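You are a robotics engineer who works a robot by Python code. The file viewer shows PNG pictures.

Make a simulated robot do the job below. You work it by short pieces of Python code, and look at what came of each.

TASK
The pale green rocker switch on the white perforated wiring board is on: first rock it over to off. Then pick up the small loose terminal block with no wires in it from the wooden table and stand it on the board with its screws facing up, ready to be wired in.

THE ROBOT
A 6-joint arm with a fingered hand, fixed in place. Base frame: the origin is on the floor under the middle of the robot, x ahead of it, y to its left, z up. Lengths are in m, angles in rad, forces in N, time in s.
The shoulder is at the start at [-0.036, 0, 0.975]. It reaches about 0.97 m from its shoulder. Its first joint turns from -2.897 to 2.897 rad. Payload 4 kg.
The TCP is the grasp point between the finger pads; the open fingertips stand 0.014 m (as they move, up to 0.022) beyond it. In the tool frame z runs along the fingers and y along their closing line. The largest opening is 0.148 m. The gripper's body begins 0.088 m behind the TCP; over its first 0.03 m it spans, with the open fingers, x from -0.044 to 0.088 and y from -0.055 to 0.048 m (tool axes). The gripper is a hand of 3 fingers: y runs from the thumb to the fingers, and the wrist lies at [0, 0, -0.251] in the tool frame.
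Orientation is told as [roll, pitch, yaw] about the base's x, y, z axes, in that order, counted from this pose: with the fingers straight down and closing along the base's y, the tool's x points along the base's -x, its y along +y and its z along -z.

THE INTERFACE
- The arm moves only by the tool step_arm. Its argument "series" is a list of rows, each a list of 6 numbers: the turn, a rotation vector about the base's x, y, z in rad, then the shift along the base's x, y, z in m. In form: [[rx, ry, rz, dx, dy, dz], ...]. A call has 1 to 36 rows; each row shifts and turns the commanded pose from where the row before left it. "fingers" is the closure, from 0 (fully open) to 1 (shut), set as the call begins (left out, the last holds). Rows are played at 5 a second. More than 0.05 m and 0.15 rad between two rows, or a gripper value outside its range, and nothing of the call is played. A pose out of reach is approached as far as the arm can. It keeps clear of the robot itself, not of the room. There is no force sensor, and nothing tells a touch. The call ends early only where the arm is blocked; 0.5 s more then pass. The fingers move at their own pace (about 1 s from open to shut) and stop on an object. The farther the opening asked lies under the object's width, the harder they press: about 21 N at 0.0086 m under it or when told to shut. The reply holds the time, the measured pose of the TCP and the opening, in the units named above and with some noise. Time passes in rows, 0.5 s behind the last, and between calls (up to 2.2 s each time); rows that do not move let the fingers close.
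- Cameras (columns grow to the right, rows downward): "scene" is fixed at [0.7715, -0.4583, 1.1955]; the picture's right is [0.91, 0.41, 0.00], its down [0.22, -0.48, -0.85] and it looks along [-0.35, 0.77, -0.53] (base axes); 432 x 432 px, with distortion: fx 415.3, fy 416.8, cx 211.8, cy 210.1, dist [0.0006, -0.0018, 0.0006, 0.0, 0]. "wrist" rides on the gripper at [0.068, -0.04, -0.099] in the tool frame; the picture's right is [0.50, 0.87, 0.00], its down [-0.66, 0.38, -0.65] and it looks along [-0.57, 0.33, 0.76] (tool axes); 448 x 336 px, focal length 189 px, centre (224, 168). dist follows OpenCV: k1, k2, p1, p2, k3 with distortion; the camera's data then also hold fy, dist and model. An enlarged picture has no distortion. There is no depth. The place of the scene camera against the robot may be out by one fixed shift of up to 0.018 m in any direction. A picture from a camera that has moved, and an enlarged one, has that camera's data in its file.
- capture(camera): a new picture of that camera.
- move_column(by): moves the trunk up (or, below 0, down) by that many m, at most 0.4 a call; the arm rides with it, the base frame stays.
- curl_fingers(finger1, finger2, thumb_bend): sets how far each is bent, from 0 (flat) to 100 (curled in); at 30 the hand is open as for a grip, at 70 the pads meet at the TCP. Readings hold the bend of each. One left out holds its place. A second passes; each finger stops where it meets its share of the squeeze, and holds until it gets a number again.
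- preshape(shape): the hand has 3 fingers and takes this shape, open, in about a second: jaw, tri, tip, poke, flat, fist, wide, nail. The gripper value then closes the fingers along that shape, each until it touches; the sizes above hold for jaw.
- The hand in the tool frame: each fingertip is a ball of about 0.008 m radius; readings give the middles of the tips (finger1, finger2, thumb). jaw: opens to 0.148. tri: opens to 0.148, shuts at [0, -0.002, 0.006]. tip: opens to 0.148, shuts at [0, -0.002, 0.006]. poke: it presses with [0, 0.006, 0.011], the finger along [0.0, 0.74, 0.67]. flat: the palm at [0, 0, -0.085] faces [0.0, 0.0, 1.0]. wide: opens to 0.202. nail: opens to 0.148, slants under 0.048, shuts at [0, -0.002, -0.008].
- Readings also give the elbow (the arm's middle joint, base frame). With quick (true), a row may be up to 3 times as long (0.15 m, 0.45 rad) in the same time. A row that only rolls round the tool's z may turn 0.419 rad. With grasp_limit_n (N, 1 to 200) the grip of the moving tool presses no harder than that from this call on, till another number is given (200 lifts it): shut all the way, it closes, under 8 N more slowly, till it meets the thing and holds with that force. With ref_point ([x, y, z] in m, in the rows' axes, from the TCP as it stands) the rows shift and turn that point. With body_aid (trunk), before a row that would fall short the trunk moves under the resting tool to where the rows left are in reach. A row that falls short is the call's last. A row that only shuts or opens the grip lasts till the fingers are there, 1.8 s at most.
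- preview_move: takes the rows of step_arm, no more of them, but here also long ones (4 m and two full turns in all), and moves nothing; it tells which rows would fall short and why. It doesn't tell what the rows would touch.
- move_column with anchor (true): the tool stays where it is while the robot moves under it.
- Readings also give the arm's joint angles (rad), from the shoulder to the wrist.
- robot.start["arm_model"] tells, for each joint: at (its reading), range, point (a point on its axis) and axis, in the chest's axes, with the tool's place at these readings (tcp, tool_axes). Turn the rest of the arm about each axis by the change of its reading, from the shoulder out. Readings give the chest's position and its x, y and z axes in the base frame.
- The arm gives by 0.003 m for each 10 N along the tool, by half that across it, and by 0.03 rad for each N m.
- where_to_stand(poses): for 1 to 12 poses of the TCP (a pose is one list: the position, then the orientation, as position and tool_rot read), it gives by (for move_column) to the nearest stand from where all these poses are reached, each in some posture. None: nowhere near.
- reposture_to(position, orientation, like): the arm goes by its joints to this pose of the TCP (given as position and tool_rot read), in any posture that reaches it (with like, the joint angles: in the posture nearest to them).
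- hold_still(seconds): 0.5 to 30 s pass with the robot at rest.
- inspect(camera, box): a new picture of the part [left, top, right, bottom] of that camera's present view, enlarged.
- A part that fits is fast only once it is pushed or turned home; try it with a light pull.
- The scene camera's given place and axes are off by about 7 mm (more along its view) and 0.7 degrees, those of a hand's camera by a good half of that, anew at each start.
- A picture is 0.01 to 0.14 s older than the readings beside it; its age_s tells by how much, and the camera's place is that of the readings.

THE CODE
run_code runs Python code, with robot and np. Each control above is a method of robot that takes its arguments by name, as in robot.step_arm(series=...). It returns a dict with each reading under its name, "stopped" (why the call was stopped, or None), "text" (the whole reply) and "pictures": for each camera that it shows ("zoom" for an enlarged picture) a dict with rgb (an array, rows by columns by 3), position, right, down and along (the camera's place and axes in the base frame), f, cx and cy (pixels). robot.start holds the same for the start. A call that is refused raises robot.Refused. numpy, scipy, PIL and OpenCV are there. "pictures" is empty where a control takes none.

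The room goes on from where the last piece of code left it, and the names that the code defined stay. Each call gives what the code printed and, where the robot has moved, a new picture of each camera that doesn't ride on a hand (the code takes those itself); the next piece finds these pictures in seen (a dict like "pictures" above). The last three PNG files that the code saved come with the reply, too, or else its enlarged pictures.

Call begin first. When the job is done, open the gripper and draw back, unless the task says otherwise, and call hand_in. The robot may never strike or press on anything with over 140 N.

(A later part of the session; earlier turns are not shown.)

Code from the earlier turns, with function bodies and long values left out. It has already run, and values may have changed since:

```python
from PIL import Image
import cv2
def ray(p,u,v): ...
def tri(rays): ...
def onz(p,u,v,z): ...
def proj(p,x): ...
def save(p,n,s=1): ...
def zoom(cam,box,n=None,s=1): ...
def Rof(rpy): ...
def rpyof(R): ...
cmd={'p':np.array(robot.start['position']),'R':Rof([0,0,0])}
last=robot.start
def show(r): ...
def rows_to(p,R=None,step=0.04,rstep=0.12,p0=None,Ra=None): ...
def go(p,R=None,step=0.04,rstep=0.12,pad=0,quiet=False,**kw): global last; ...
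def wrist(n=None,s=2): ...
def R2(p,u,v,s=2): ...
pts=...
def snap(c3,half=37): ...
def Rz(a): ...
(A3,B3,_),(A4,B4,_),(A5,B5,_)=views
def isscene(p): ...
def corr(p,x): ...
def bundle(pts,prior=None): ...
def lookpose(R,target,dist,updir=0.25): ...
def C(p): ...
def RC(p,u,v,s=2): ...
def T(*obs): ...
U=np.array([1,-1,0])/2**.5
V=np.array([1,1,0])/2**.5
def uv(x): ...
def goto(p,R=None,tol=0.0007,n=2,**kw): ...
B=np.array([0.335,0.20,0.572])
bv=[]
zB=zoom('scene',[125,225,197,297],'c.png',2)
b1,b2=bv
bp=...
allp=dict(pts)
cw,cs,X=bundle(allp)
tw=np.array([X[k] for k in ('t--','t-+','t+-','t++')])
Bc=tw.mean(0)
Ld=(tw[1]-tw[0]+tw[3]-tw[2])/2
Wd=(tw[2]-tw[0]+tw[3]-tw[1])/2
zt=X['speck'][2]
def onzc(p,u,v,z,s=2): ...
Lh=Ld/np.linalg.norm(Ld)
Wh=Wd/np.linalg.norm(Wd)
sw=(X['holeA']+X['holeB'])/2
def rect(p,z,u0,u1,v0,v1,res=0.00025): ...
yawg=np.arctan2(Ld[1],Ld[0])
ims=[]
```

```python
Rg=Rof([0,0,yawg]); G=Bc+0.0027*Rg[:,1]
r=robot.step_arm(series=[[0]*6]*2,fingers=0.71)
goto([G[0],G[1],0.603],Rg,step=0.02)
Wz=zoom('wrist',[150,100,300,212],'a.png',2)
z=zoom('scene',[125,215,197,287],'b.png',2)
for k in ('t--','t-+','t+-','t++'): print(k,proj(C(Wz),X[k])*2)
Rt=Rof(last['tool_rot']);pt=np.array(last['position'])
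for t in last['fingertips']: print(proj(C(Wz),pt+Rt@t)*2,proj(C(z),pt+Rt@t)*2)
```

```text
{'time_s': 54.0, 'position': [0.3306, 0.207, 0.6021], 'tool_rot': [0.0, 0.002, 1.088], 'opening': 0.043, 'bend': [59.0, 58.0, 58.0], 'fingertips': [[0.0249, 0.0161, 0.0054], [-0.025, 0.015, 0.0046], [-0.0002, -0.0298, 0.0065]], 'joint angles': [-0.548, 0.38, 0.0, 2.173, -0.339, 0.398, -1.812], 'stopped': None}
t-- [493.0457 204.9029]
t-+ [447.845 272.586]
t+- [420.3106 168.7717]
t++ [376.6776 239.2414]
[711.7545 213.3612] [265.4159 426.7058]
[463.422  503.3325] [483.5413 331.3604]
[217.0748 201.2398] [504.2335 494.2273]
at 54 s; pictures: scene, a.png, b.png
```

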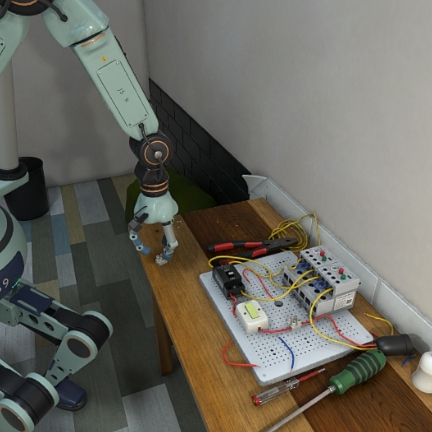

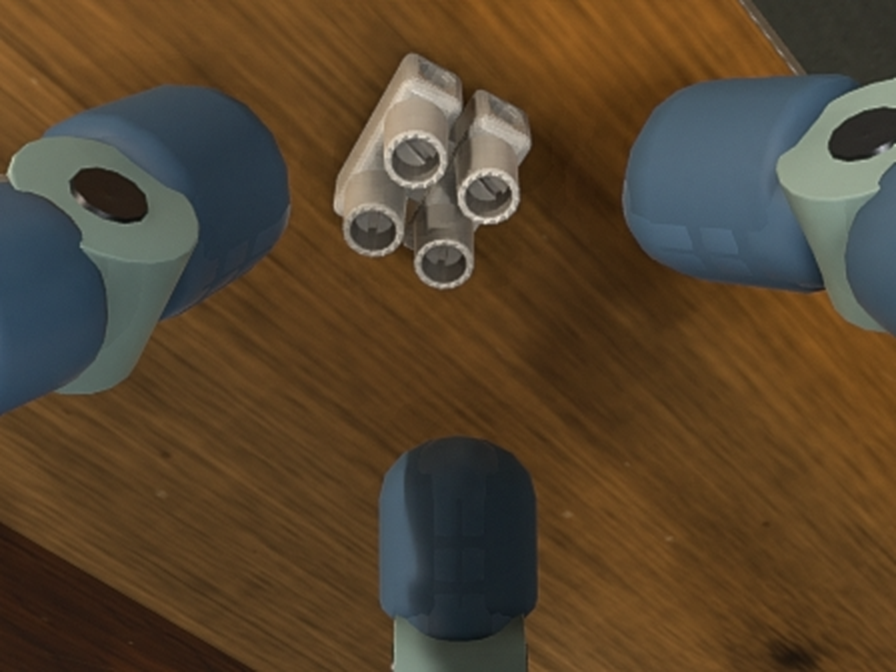

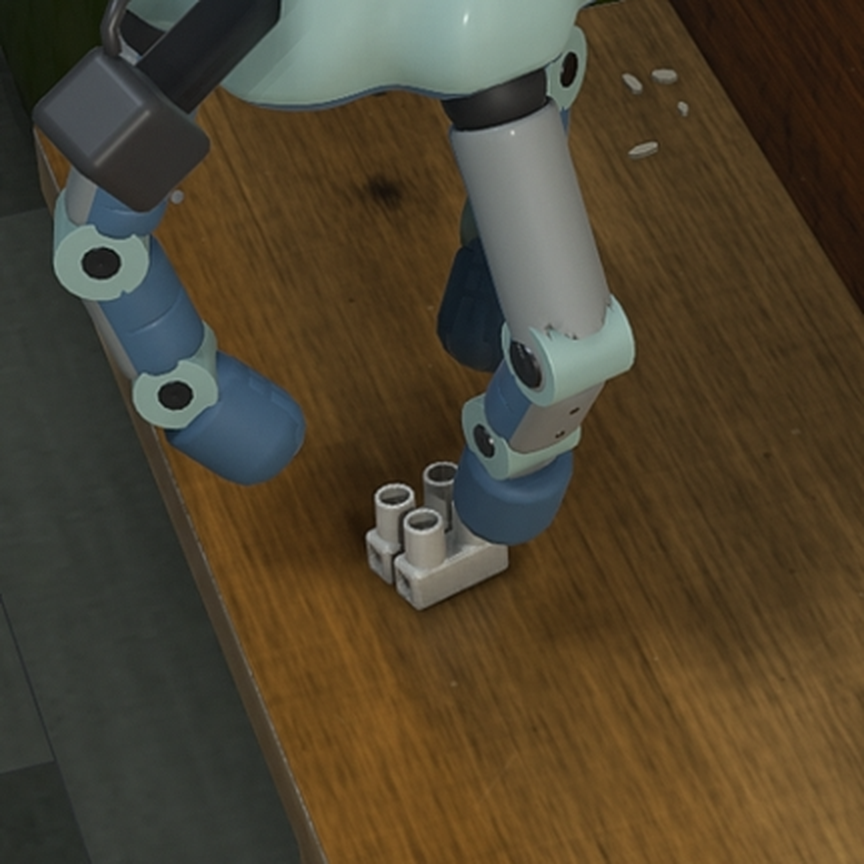

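```python
obs={'t--':(488,194),'t-+':(444,262),'t+-':(416,157),'t++':(374,228)}
Bc2=np.mean([onzc(Wz,*v,0.580) for v in obs.values()],0);print(Bc2,Bc)
G=(Bc+Bc2)/2+0.0027*Rg[:,1]
goto([G[0],G[1],0.586],step=0.008,n=1)
goto([G[0],G[1],0.5800],step=0.003,n=1)
Wz=zoom('wrist',[150,100,300,212],'a.png',2)
z=zoom('scene',[125,215,197,287],'b.png',2)
Rt=Rof(last['tool_rot']);pt=np.array(last['position'])
print(Rt.T@(Bc2-pt))
```

```text
[0.3343 0.2031 0.58  ] [0.3337 0.2047 0.5799]
{'time_s': 55.5, 'position': [0.3298, 0.2042, 0.5861], 'tool_rot': [0.0, 0.002, 1.088], 'opening': 0.043, 'bend': [59.0, 58.0, 58.0], 'fingertips': [[0.0249, 0.0161, 0.0054], [-0.025, 0.015, 0.0046], [-0.0002, -0.0298, 0.0065]], 'joint angles': [-0.539, 0.419, 0.0, 2.175, -0.37, 0.36, -1.787], 'stopped': None}
{'time_s': 56.9, 'position': [0.3313, 0.204, 0.5819], 'tool_rot': [0.0, 0.002, 1.088], 'opening': 0.043, 'bend': [59.0, 58.0, 58.0], 'fingertips': [[0.0249, 0.0161, 0.0054], [-0.025, 0.015, 0.0046], [-0.0002, -0.0298, 0.0065]], 'joint angles': [-0.536, 0.433, 0.0, 2.168, -0.375, 0.353, -1.784], 'stopped': None}
[-0.0006 -0.0031  0.0019]
at 57 s; pictures: scene, a.png, b.png
```

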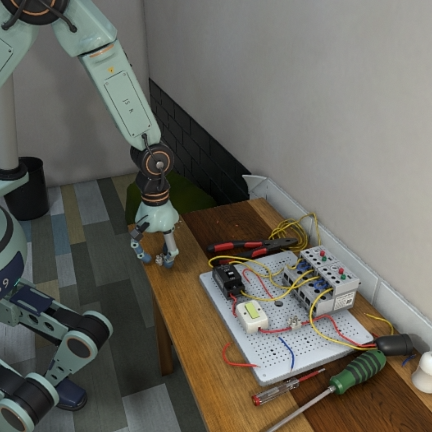

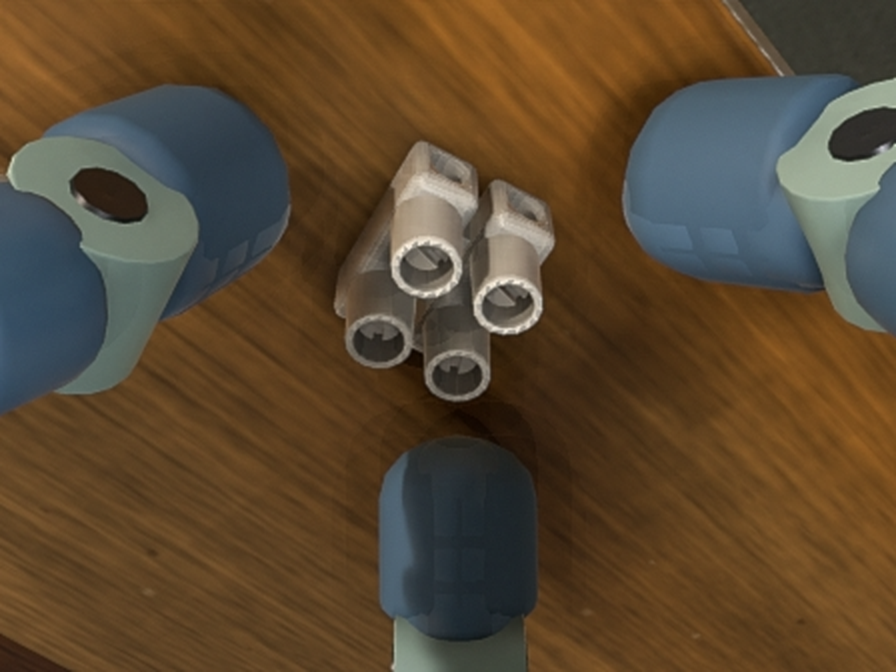

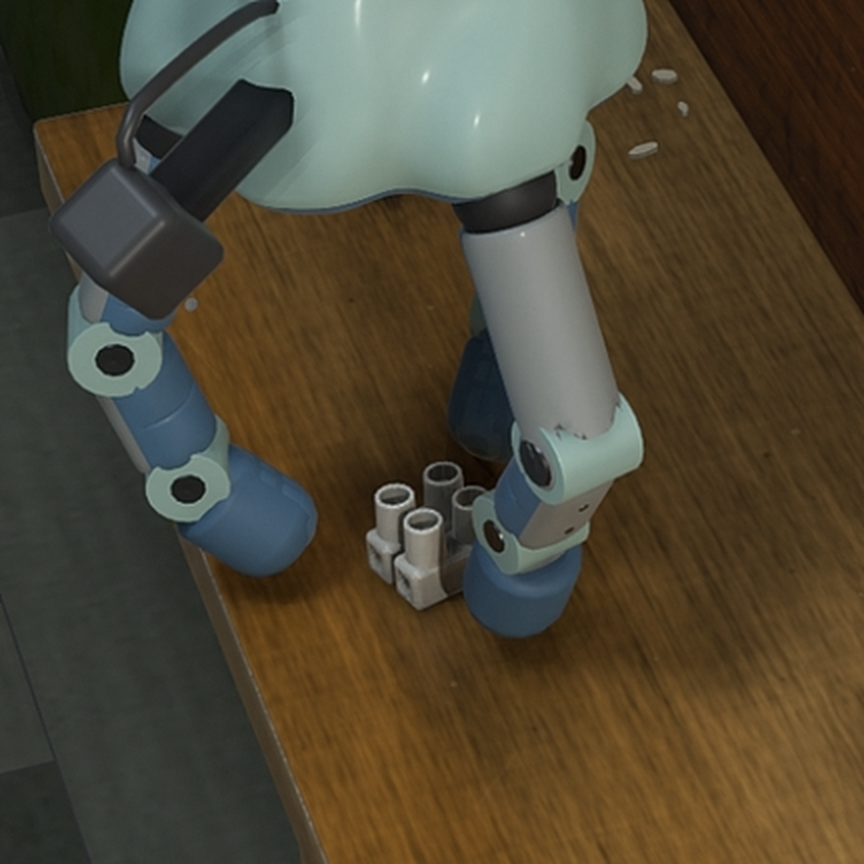

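```python
print(cmd['p'])
go(cmd['p']+[0,0,-0.002],pad=2)
print(cmd['p'])
z=zoom('scene',[135,235,187,287],'b.png',2)
```

```text
[0.3314 0.2052 0.5823]
{'time_s': 57.6, 'position': [0.3321, 0.2058, 0.5799], 'tool_rot': [0.0, 0.002, 1.088], 'opening': 0.043, 'bend': [59.0, 58.0, 58.0], 'fingertips': [[0.0249, 0.0161, 0.0054], [-0.025, 0.015, 0.0046], [-0.0002, -0.0298, 0.0065]], 'joint angles': [-0.536, 0.438, 0.0, 2.166, -0.379, 0.349, -1.78], 'stopped': None}
[0.3314 0.2052 0.5803]
at 58 s; pictures: scene, b.png
```

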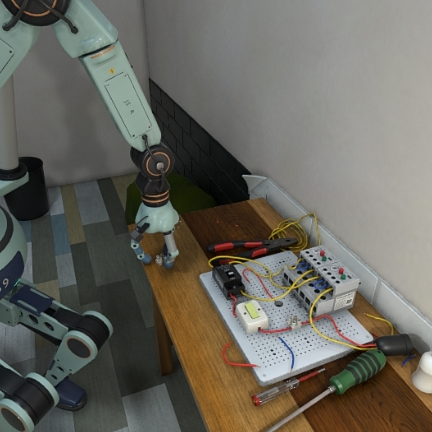

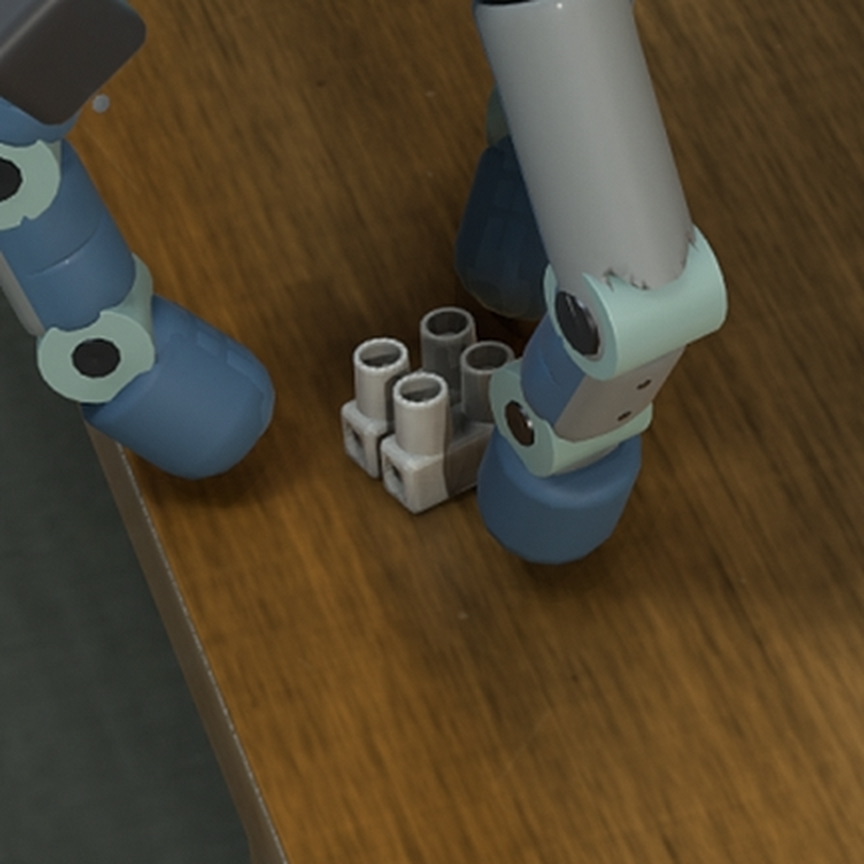

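```python
go(cmd['p']+[0,-0.0006,-0.0007],pad=1)
r=robot.step_arm(series=[[0]*6]*2,fingers=0.79,grasp_limit_n=6);show(r)
r=robot.step_arm(series=[[0]*6]*5,fingers=1.0,grasp_limit_n=6);show(r);last=r
Wg=zoom('wrist',[150,100,300,212],'a.png',2)
z=zoom('scene',[135,235,187,287],'b.png',2)
```

```text
{'time_s': 58.1, 'position': [0.3332, 0.2057, 0.579], 'tool_rot': [0.0, 0.002, 1.088], 'opening': 0.043, 'bend': [59.0, 58.0, 58.0], 'fingertips': [[0.0249, 0.0161, 0.0054], [-0.025, 0.015, 0.0046], [-0.0002, -0.0298, 0.0065]], 'joint angles': [-0.536, 0.442, 0.0, 2.166, -0.38, 0.346, -1.777], 'stopped': None}
{'time_s': 59.4, 'position': [0.3331, 0.2057, 0.5791], 'tool_rot': [0.0, 0.002, 1.088], 'opening': 0.0312, 'bend': [63.0, 62.0, 61.0], 'fingertips': [[0.0189, 0.0118, 0.004], [-0.0196, 0.011, 0.0054], [0.0001, -0.0231, 0.006]], 'joint angles': [-0.536, 0.442, 0.0, 2.166, -0.38, 0.346, -1.777], 'stopped': None}
{'time_s': 60.8, 'position': [0.3331, 0.2057, 0.579], 'tool_rot': [0.0, 0.002, 1.088], 'opening': 0.0217, 'bend': [64.0, 65.0, 64.0], 'fingertips': [[0.0174, 0.0099, 0.0062], [-0.0151, 0.0083, 0.0063], [0.0009, -0.0168, 0.0051]], 'joint angles': [-0.536, 0.442, 0.0, 2.166, -0.38, 0.346, -1.777], 'stopped': None}
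at 61 s; pictures: scene, a.png, b.png
```

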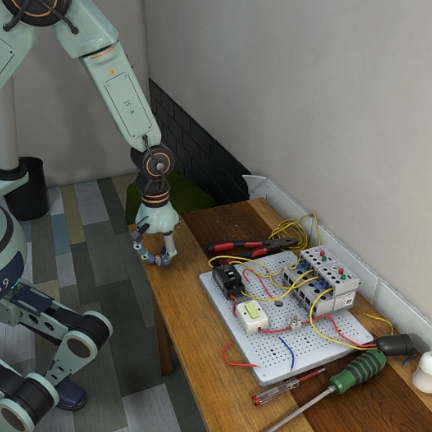

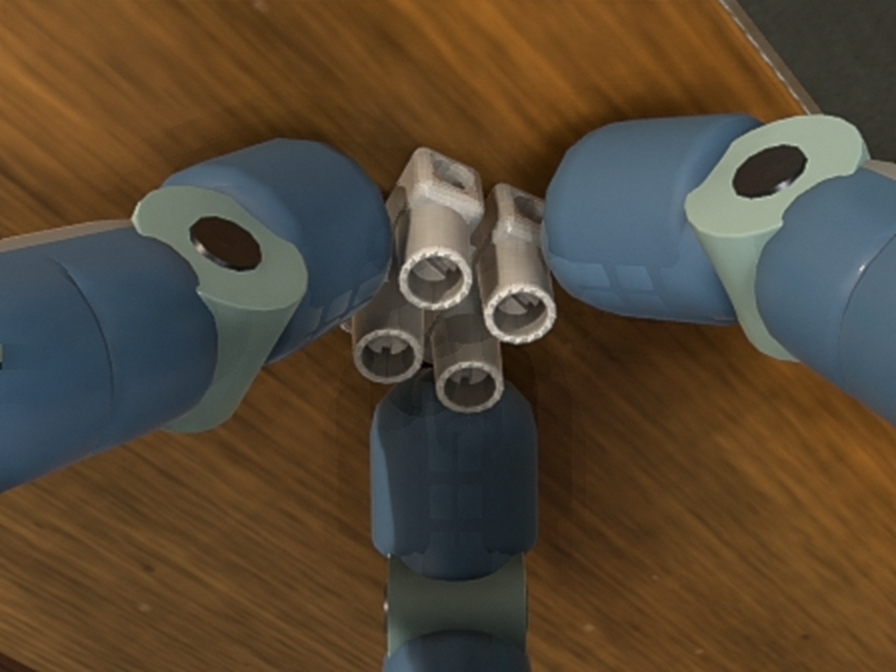

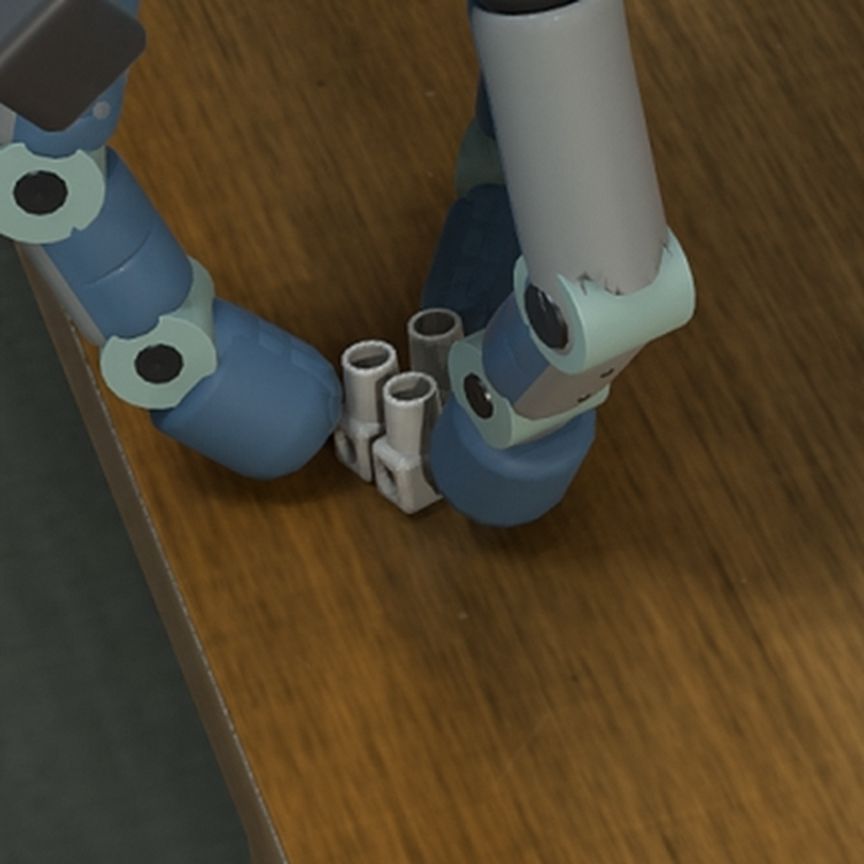

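```python
zgrasp=last['position'][2]
go(cmd['p']+[0,0,0.02],step=0.005,pad=2)
Wg2=zoom('wrist',[150,100,300,212],'a.png',2)
z=zoom('scene',[135,225,187,277],'b.png',2)
```

```text
{'time_s': 62.3, 'position': [0.3306, 0.2057, 0.5984], 'tool_rot': [0.0, 0.002, 1.088], 'opening': 0.0213, 'bend': [64.0, 65.0, 64.0], 'fingertips': [[0.0174, 0.0099, 0.0062], [-0.0144, 0.0089, 0.0062], [0.0009, -0.0168, 0.0051]], 'joint angles': [-0.543, 0.389, 0.0, 2.173, -0.344, 0.389, -1.812], 'stopped': None}
at 62 s; pictures: scene, a.png, b.png
```

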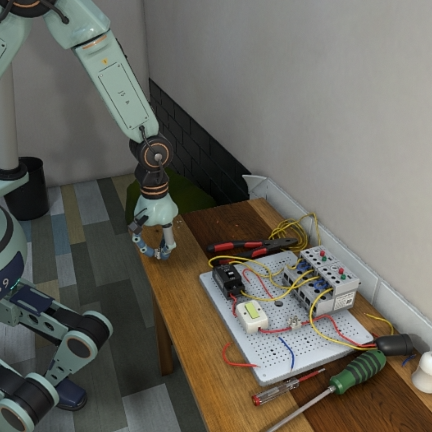

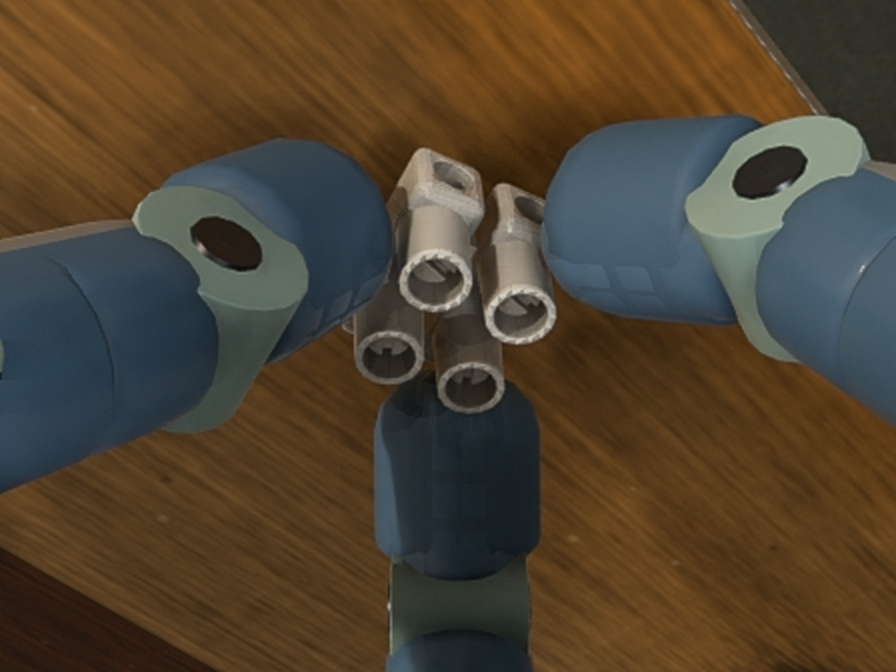

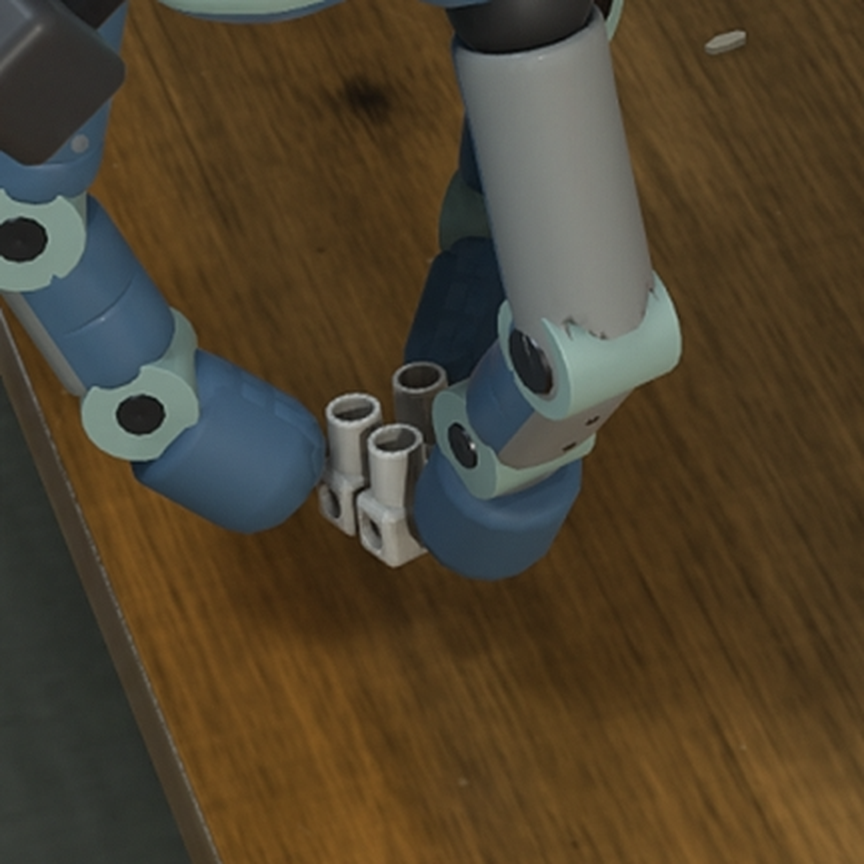

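```python
go([cmd['p'][0],cmd['p'][1],0.69],step=0.02,quiet=True)
Rpl=Rof([0,0,0.785])
Tb=sw+0.080*U-0.013*V; Tp=Tb+0.002*Rpl[:,1]
mid=sw+0.02*U-0.07*V
print(Tp,robot.preview_move(series=rows_to([mid[0],mid[1],0.69],Rpl)+rows_to([Tp[0],Tp[1],0.59],Rpl,p0=np.array([mid[0],mid[1],0.69]),Ra=Rpl))['text'])
go([mid[0],mid[1],0.69],Rpl,step=0.025,quiet=True)
go([Tp[0],Tp[1],0.68],step=0.02,quiet=True)
goto([Tp[0],Tp[1],0.615],step=0.015)
Wz=zoom('wrist',[110,60,340,232],'a.png',2)
z=zoom('scene',[225,295,315,385],'b.png',2)
```

```text
[0.6384 0.0414 0.5966] every row is in reach
fingertips at the last pose, as now bent (base frame): [[0.619, 0.037, 0.584], [0.643, 0.059, 0.583], [0.651, 0.03, 0.584]]
{'time_s': 70.5, 'position': [0.6388, 0.041, 0.6135], 'tool_rot': [-0.004, -0.002, 0.786], 'opening': 0.0228, 'bend': [64.0, 65.0, 64.0], 'fingertips': [[0.0172, 0.011, 0.0049], [-0.0153, 0.0093, 0.0049], [-0.0006, -0.0176, 0.0059]], 'joint angles': [-0.065, 0.81, 0.0, 1.098, -0.019, 0.988, -2.285], 'stopped': None}
at 71 s; pictures: scene, a.png, b.png
```

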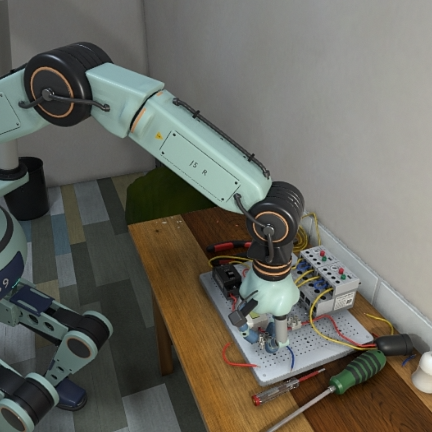

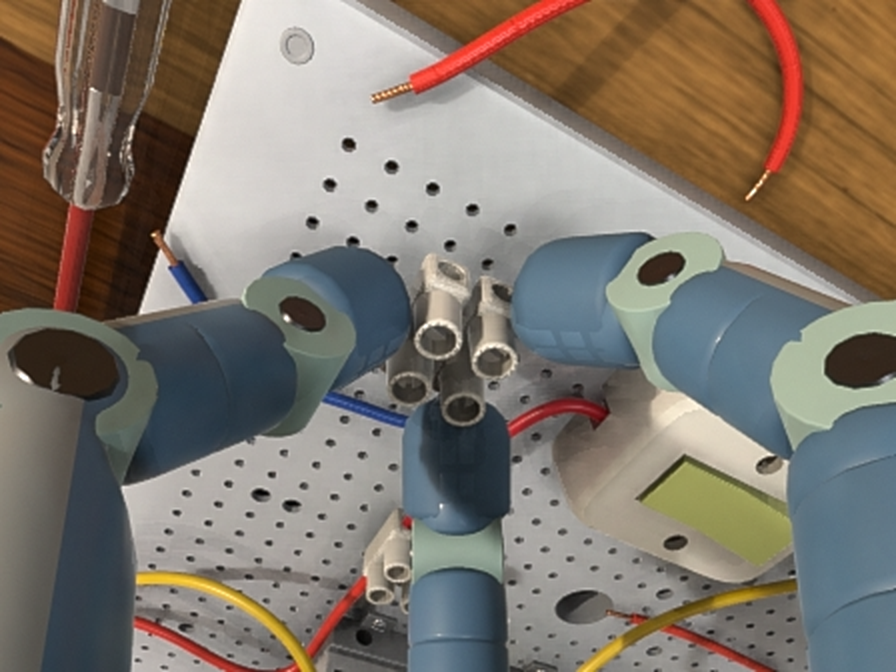

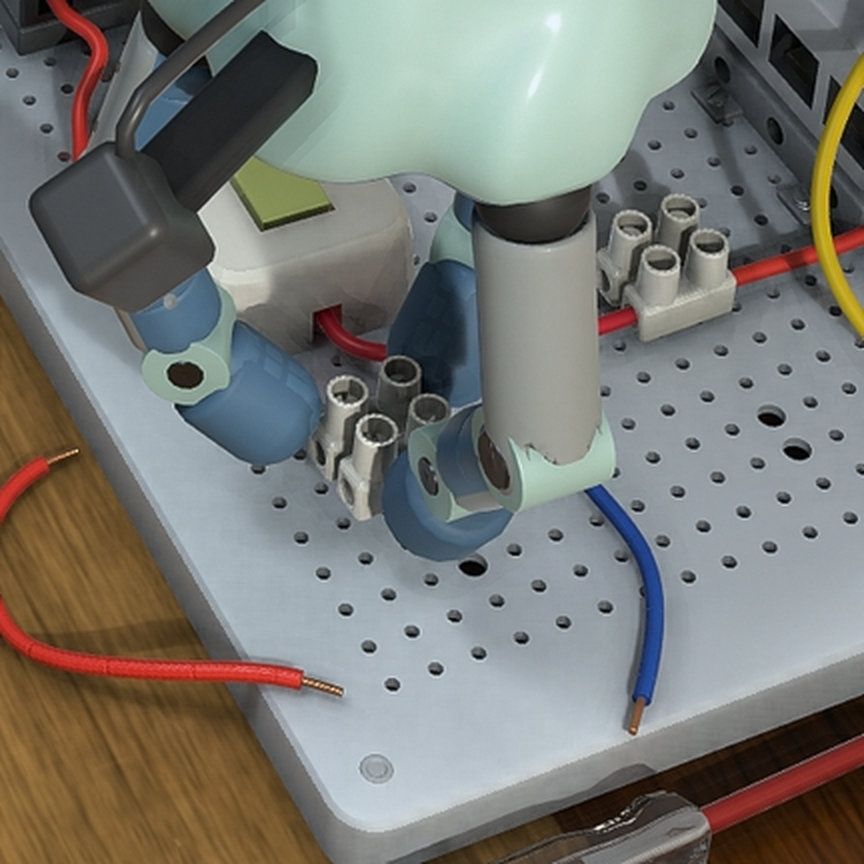

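```python
Wg3=zoom('wrist',[186,115,261,171],'a.png',2)
zg3=zoom('scene',[245,322,285,362],'b.png',2)
Wg3b=zoom('wrist',[150,100,300,212],'c.png',2)
```

```text
at 71 s; pictures: a.png, b.png, c.png
```

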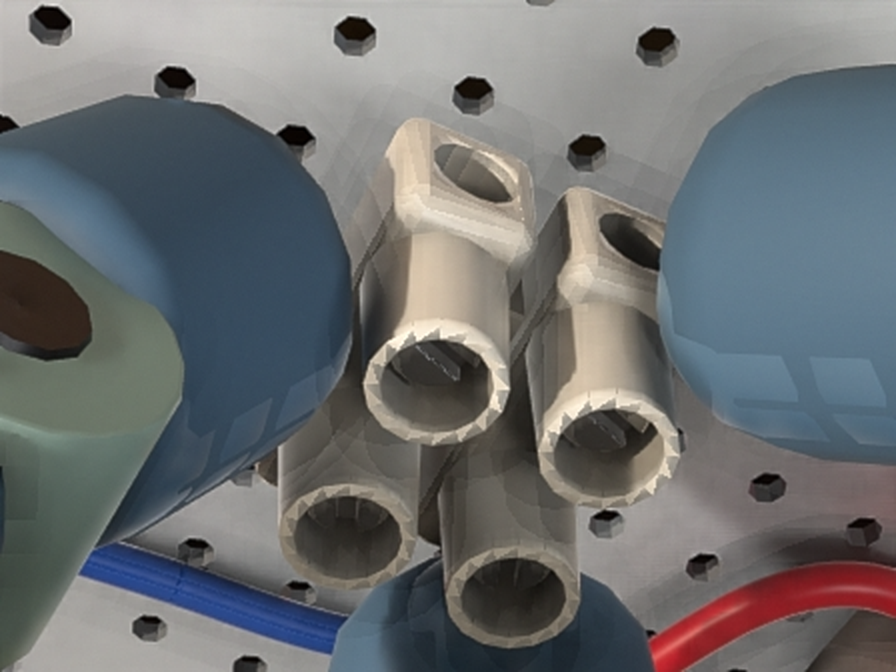

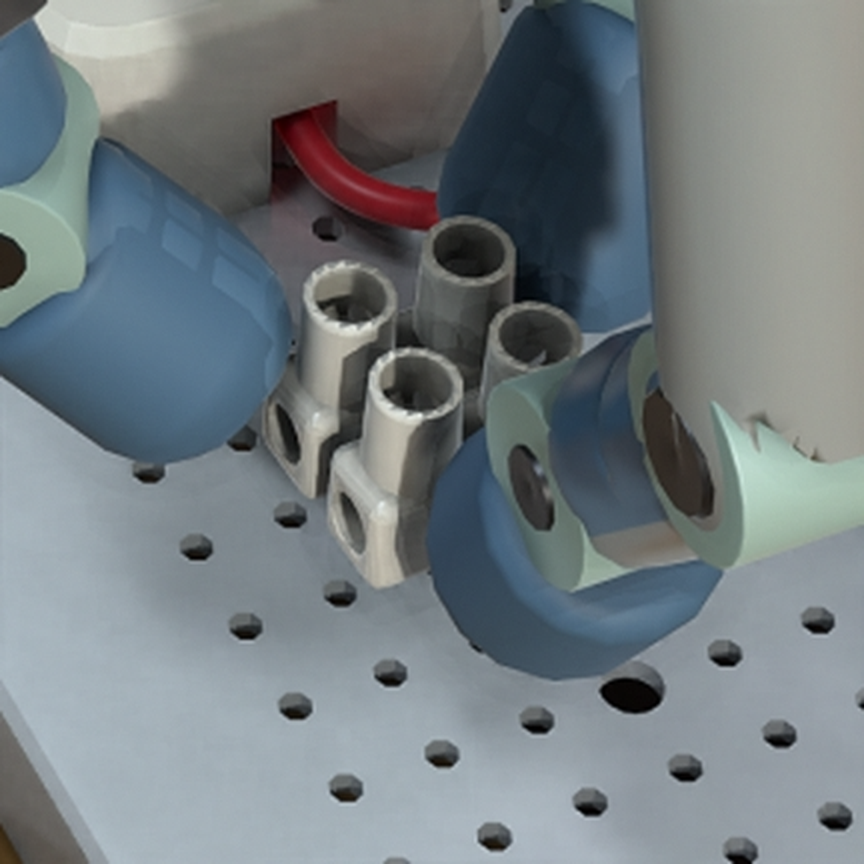

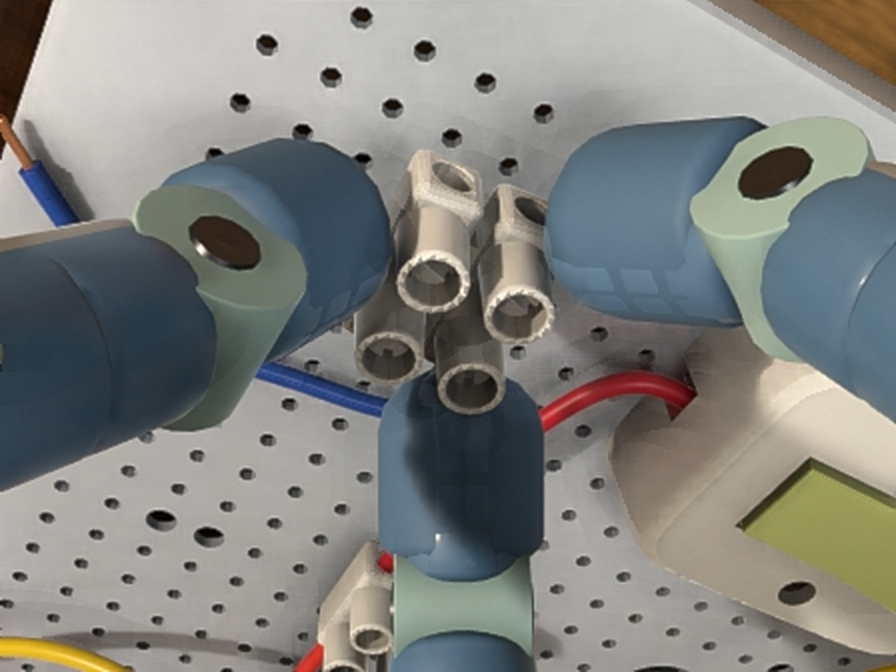

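```python
for n,a,b in [('t+-',(437,381),(415,381)),('t--',(609,447),(349,295)),('t++',(347,537),(534,335)),('t-+',(513,595),(468,249)),('bot',(410,119),(378,588))]:
    print(n,*T((Wg3,*a),(zg3,*b)))
print('screw',T((Wz,297,46),(z,377,767)),'hole',T((Wz,348,145),(z,392,684)),T((Wz,510,229),(z,301,538)))
goto([Tp[0],Tp[1],0.5950],step=0.005,n=1)
Wg4=zoom('wrist',[186,115,261,171],'a.png',2)
zg4=zoom('scene',[245,326,285,366],'b.png',2)
```

```text
t+- [0.639  0.0318 0.6151] [0.0005 0.0005]
t-- [0.6314 0.0385 0.6148] [0.0005 0.0005]
t++ [0.6465 0.0404 0.6149] [0.0004 0.0004]
t-+ [0.6388 0.0474 0.6143] [0.0004 0.0004]
bot [0.639  0.0258 0.5975] [0.0003 0.0003]
screw (array([ 0.6537, -0.0065,  0.5753]), array([0.0004, 0.0004])) hole (array([0.651 , 0.0116, 0.5752]), array([0.0003, 0.0003])) (array([0.6256, 0.0358, 0.5755]), array([0.0003, 0.0003]))
{'time_s': 71.7, 'position': [0.6381, 0.0412, 0.5951], 'tool_rot': [-0.002, -0.002, 0.786], 'opening': 0.0228, 'bend': [64.0, 65.0, 64.0], 'fingertips': [[0.0172, 0.011, 0.0049], [-0.0153, 0.0093, 0.0049], [-0.0006, -0.0176, 0.0059]], 'joint angles': [-0.065, 0.84, 0.0, 1.093, -0.019, 0.962, -2.285], 'stopped': None}
at 72 s; pictures: scene, a.png, b.png
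```

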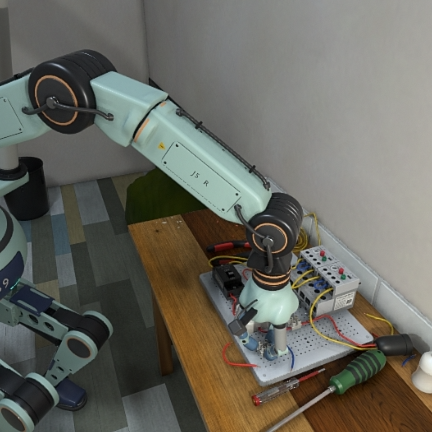

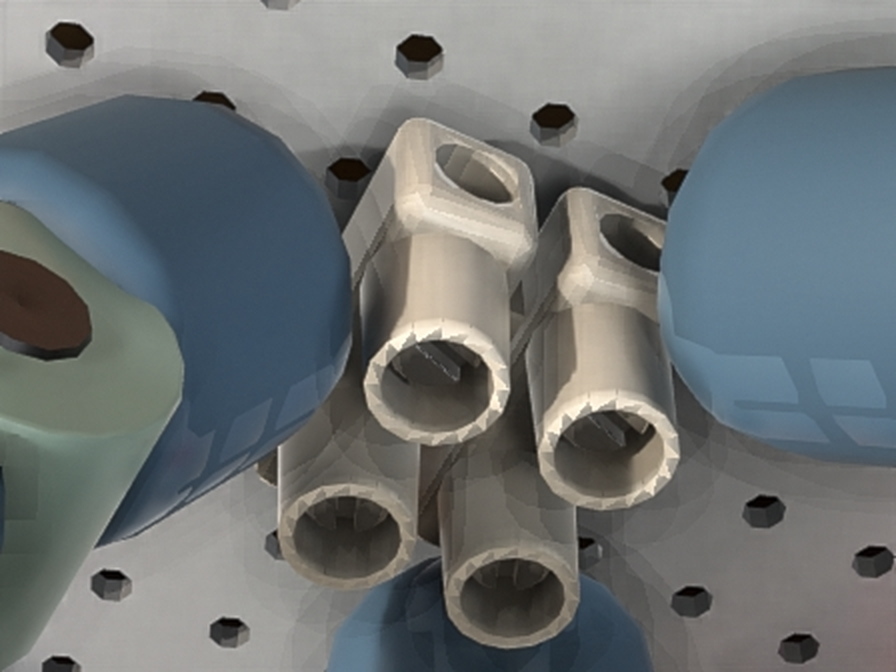

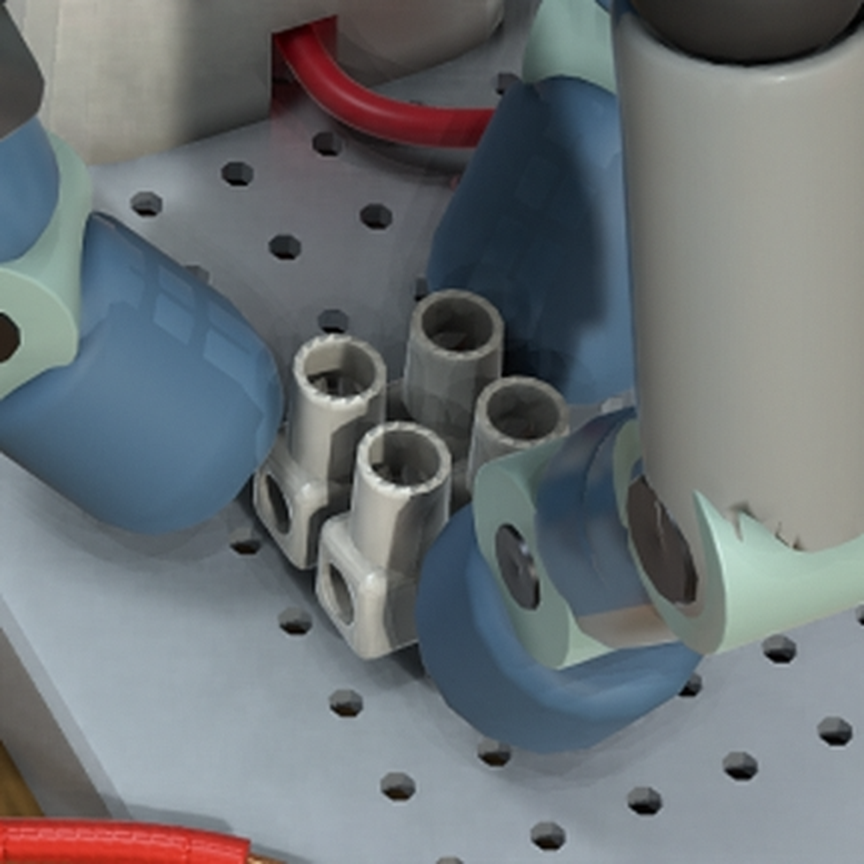

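```python
go(cmd['p']+[0,0,-0.002],step=0.001,pad=1)
za=zoom('scene',[245,326,285,366]);wa=zoom('wrist',[186,115,261,171])
go(cmd['p']+[0,0,-0.0013],step=0.001,pad=1)
zb2=zoom('scene',[245,326,285,366]);wb=zoom('wrist',[186,115,261,171])
Image.fromarray(np.hstack([za['rgb'],zb2['rgb']])).resize((1728,864),Image.LANCZOS).save('a.png')
Image.fromarray(np.hstack([wa['rgb'],wb['rgb']])).resize((1792,672),Image.LANCZOS).save('b.png')
```

```text
{'time_s': 72.6, 'position': [0.6374, 0.0432, 0.5926], 'tool_rot': [-0.002, -0.002, 0.786], 'opening': 0.0228, 'bend': [64.0, 65.0, 64.0], 'fingertips': [[0.0172, 0.011, 0.0049], [-0.0153, 0.0093, 0.0049], [-0.0006, -0.0176, 0.0059]], 'joint angles': [-0.065, 0.843, 0.0, 1.096, -0.021, 0.956, -2.283], 'stopped': None}
{'time_s': 73.3, 'position': [0.6374, 0.0431, 0.5922], 'tool_rot': [-0.004, -0.002, 0.786], 'opening': 0.0228, 'bend': [64.0, 65.0, 64.0], 'fingertips': [[0.0172, 0.011, 0.0049], [-0.0153, 0.0093, 0.0049], [-0.0006, -0.0176, 0.0059]], 'joint angles': [-0.065, 0.845, 0.0, 1.096, -0.021, 0.955, -2.283], 'stopped': None}
at 73 s; pictures: scene, a.png, b.png
```

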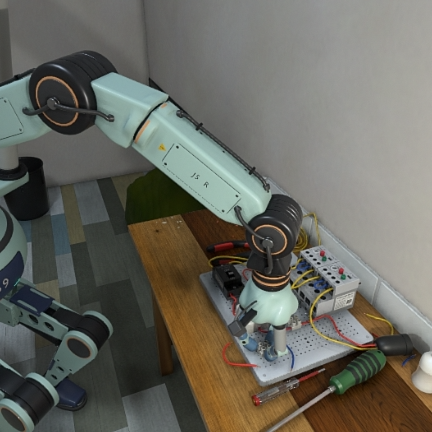

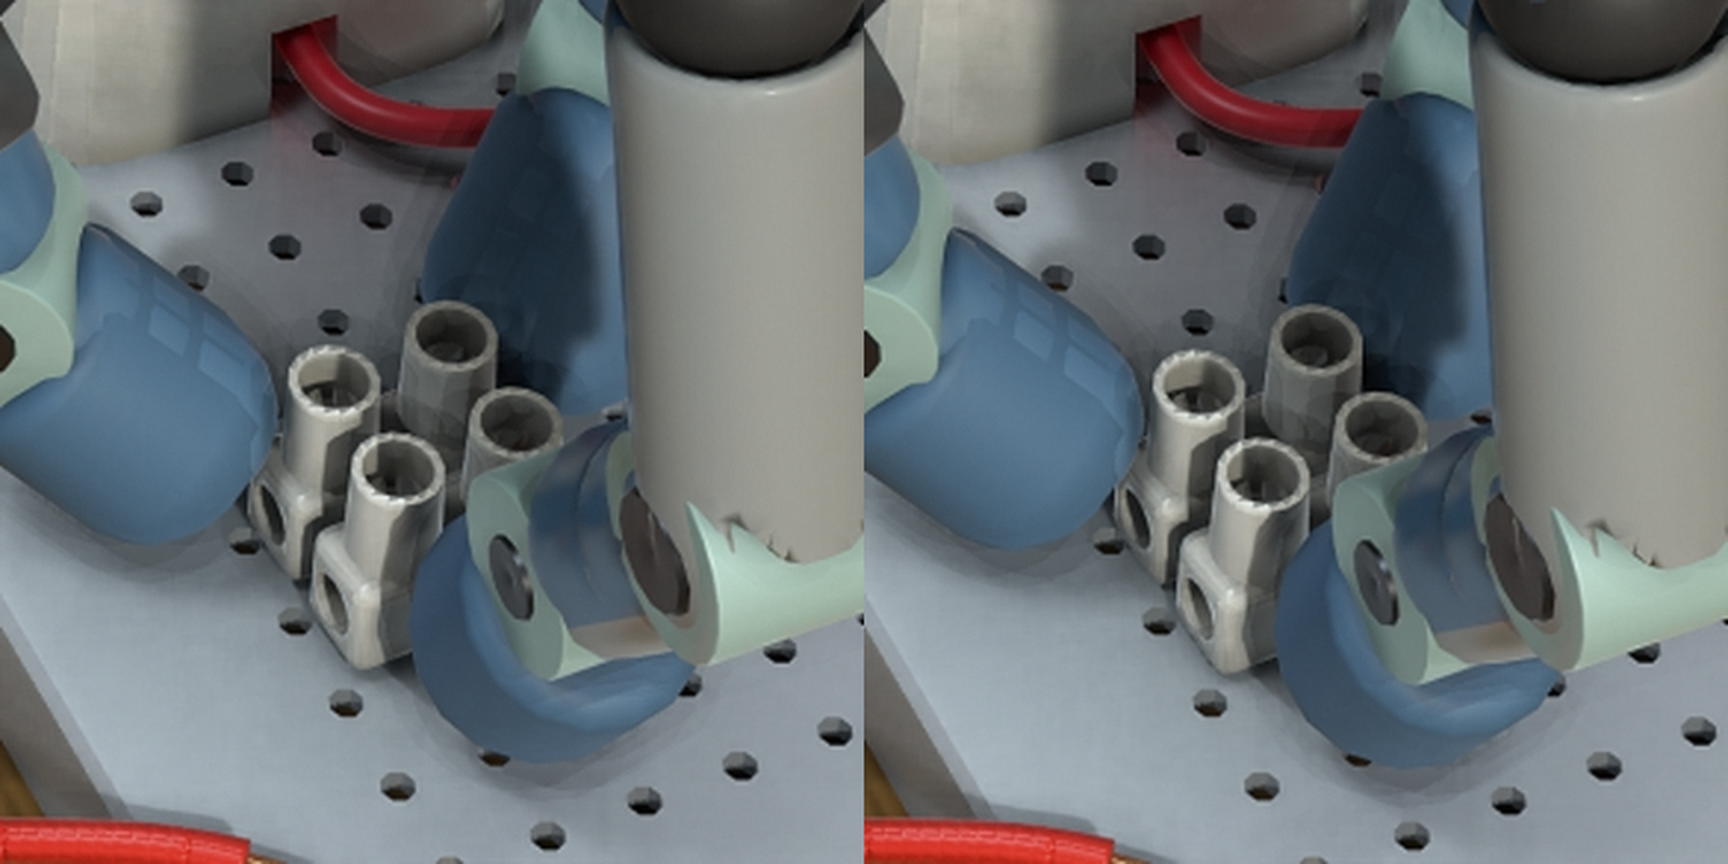

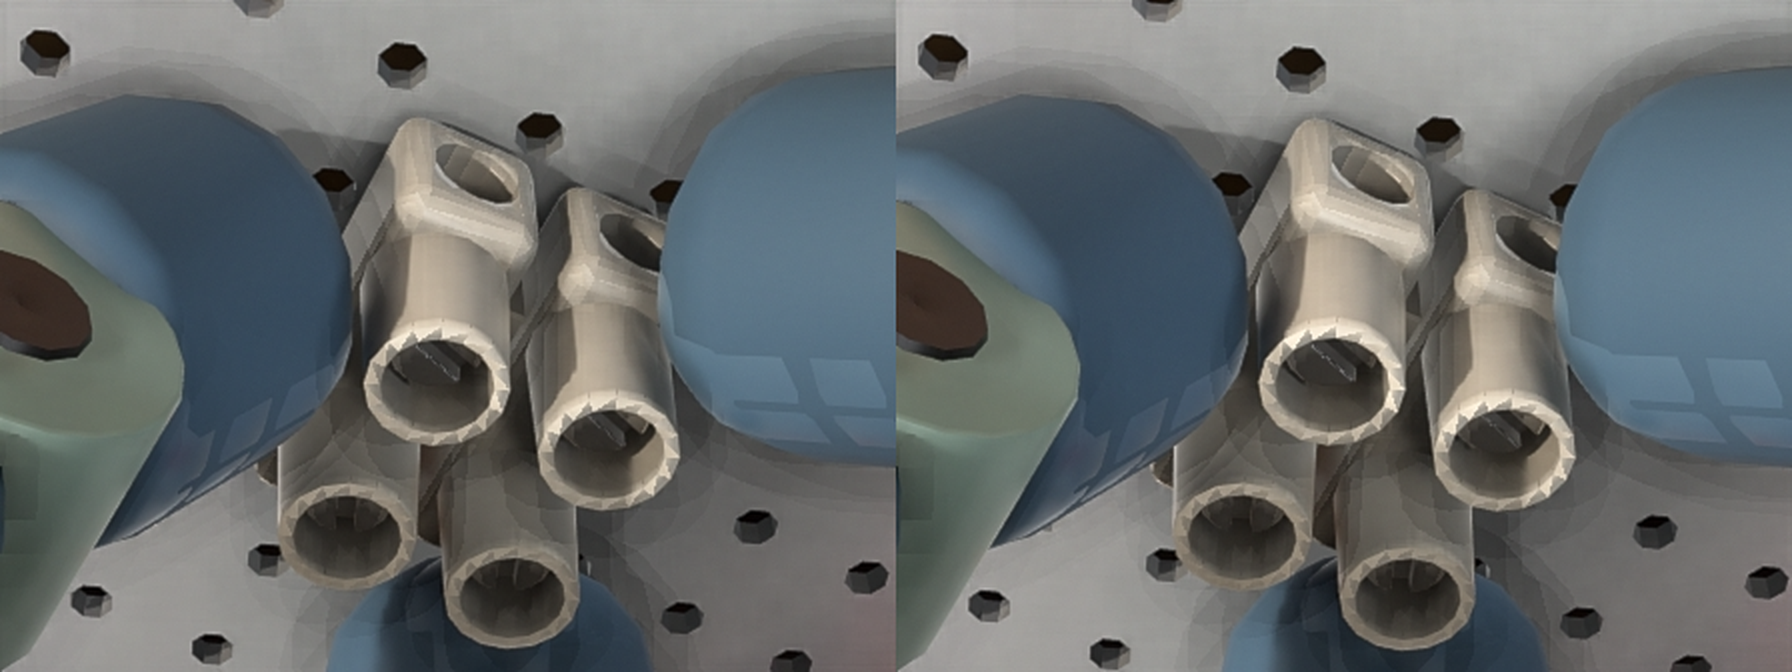

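```python
go(cmd['p']+[0,0,-0.0007],step=0.001,pad=1)
za=zoom('scene',[245,326,285,366])
r=robot.step_arm(series=[[0]*6]*3,fingers=0.80);show(r)
r=robot.step_arm(series=[[0]*6]*3,fingers=0.75);show(r);last=r
zb2=zoom('scene',[245,326,285,366])
Image.fromarray(np.hstack([za['rgb'],zb2['rgb']])).resize((1728,864),Image.LANCZOS).save('a.png')
wb=zoom('wrist',[150,100,300,212],'b.png',2)
```

```text
{'time_s': 73.8, 'position': [0.6374, 0.0431, 0.5922], 'tool_rot': [-0.002, -0.002, 0.786], 'opening': 0.0228, 'bend': [64.0, 65.0, 64.0], 'fingertips': [[0.0172, 0.011, 0.0049], [-0.0153, 0.0093, 0.0049], [-0.0006, -0.0176, 0.0059]], 'joint angles': [-0.065, 0.845, 0.0, 1.096, -0.019, 0.955, -2.283], 'stopped': None}
{'time_s': 75.1, 'position': [0.6378, 0.0406, 0.5907], 'tool_rot': [-0.004, -0.002, 0.786], 'opening': 0.0288, 'bend': [62.0, 62.0, 62.0], 'fingertips': [[0.0186, 0.0112, 0.0059], [-0.019, 0.0116, 0.0056], [-0.0004, -0.022, 0.0065]], 'joint angles': [-0.065, 0.845, 0.0, 1.096, -0.021, 0.953, -2.283], 'stopped': None}
{'time_s': 76.1, 'position': [0.6378, 0.0406, 0.5907], 'tool_rot': [-0.004, -0.002, 0.786], 'opening': 0.0369, 'bend': [60.0, 60.0, 60.0], 'fingertips': [[0.0229, 0.0129, 0.0061], [-0.0233, 0.0138, 0.0058], [-0.0002, -0.0263, 0.0067]], 'joint angles': [-0.065, 0.845, 0.0, 1.096, -0.021, 0.953, -2.283], 'stopped': None}
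at 76 s; pictures: scene, a.png, b.png
```

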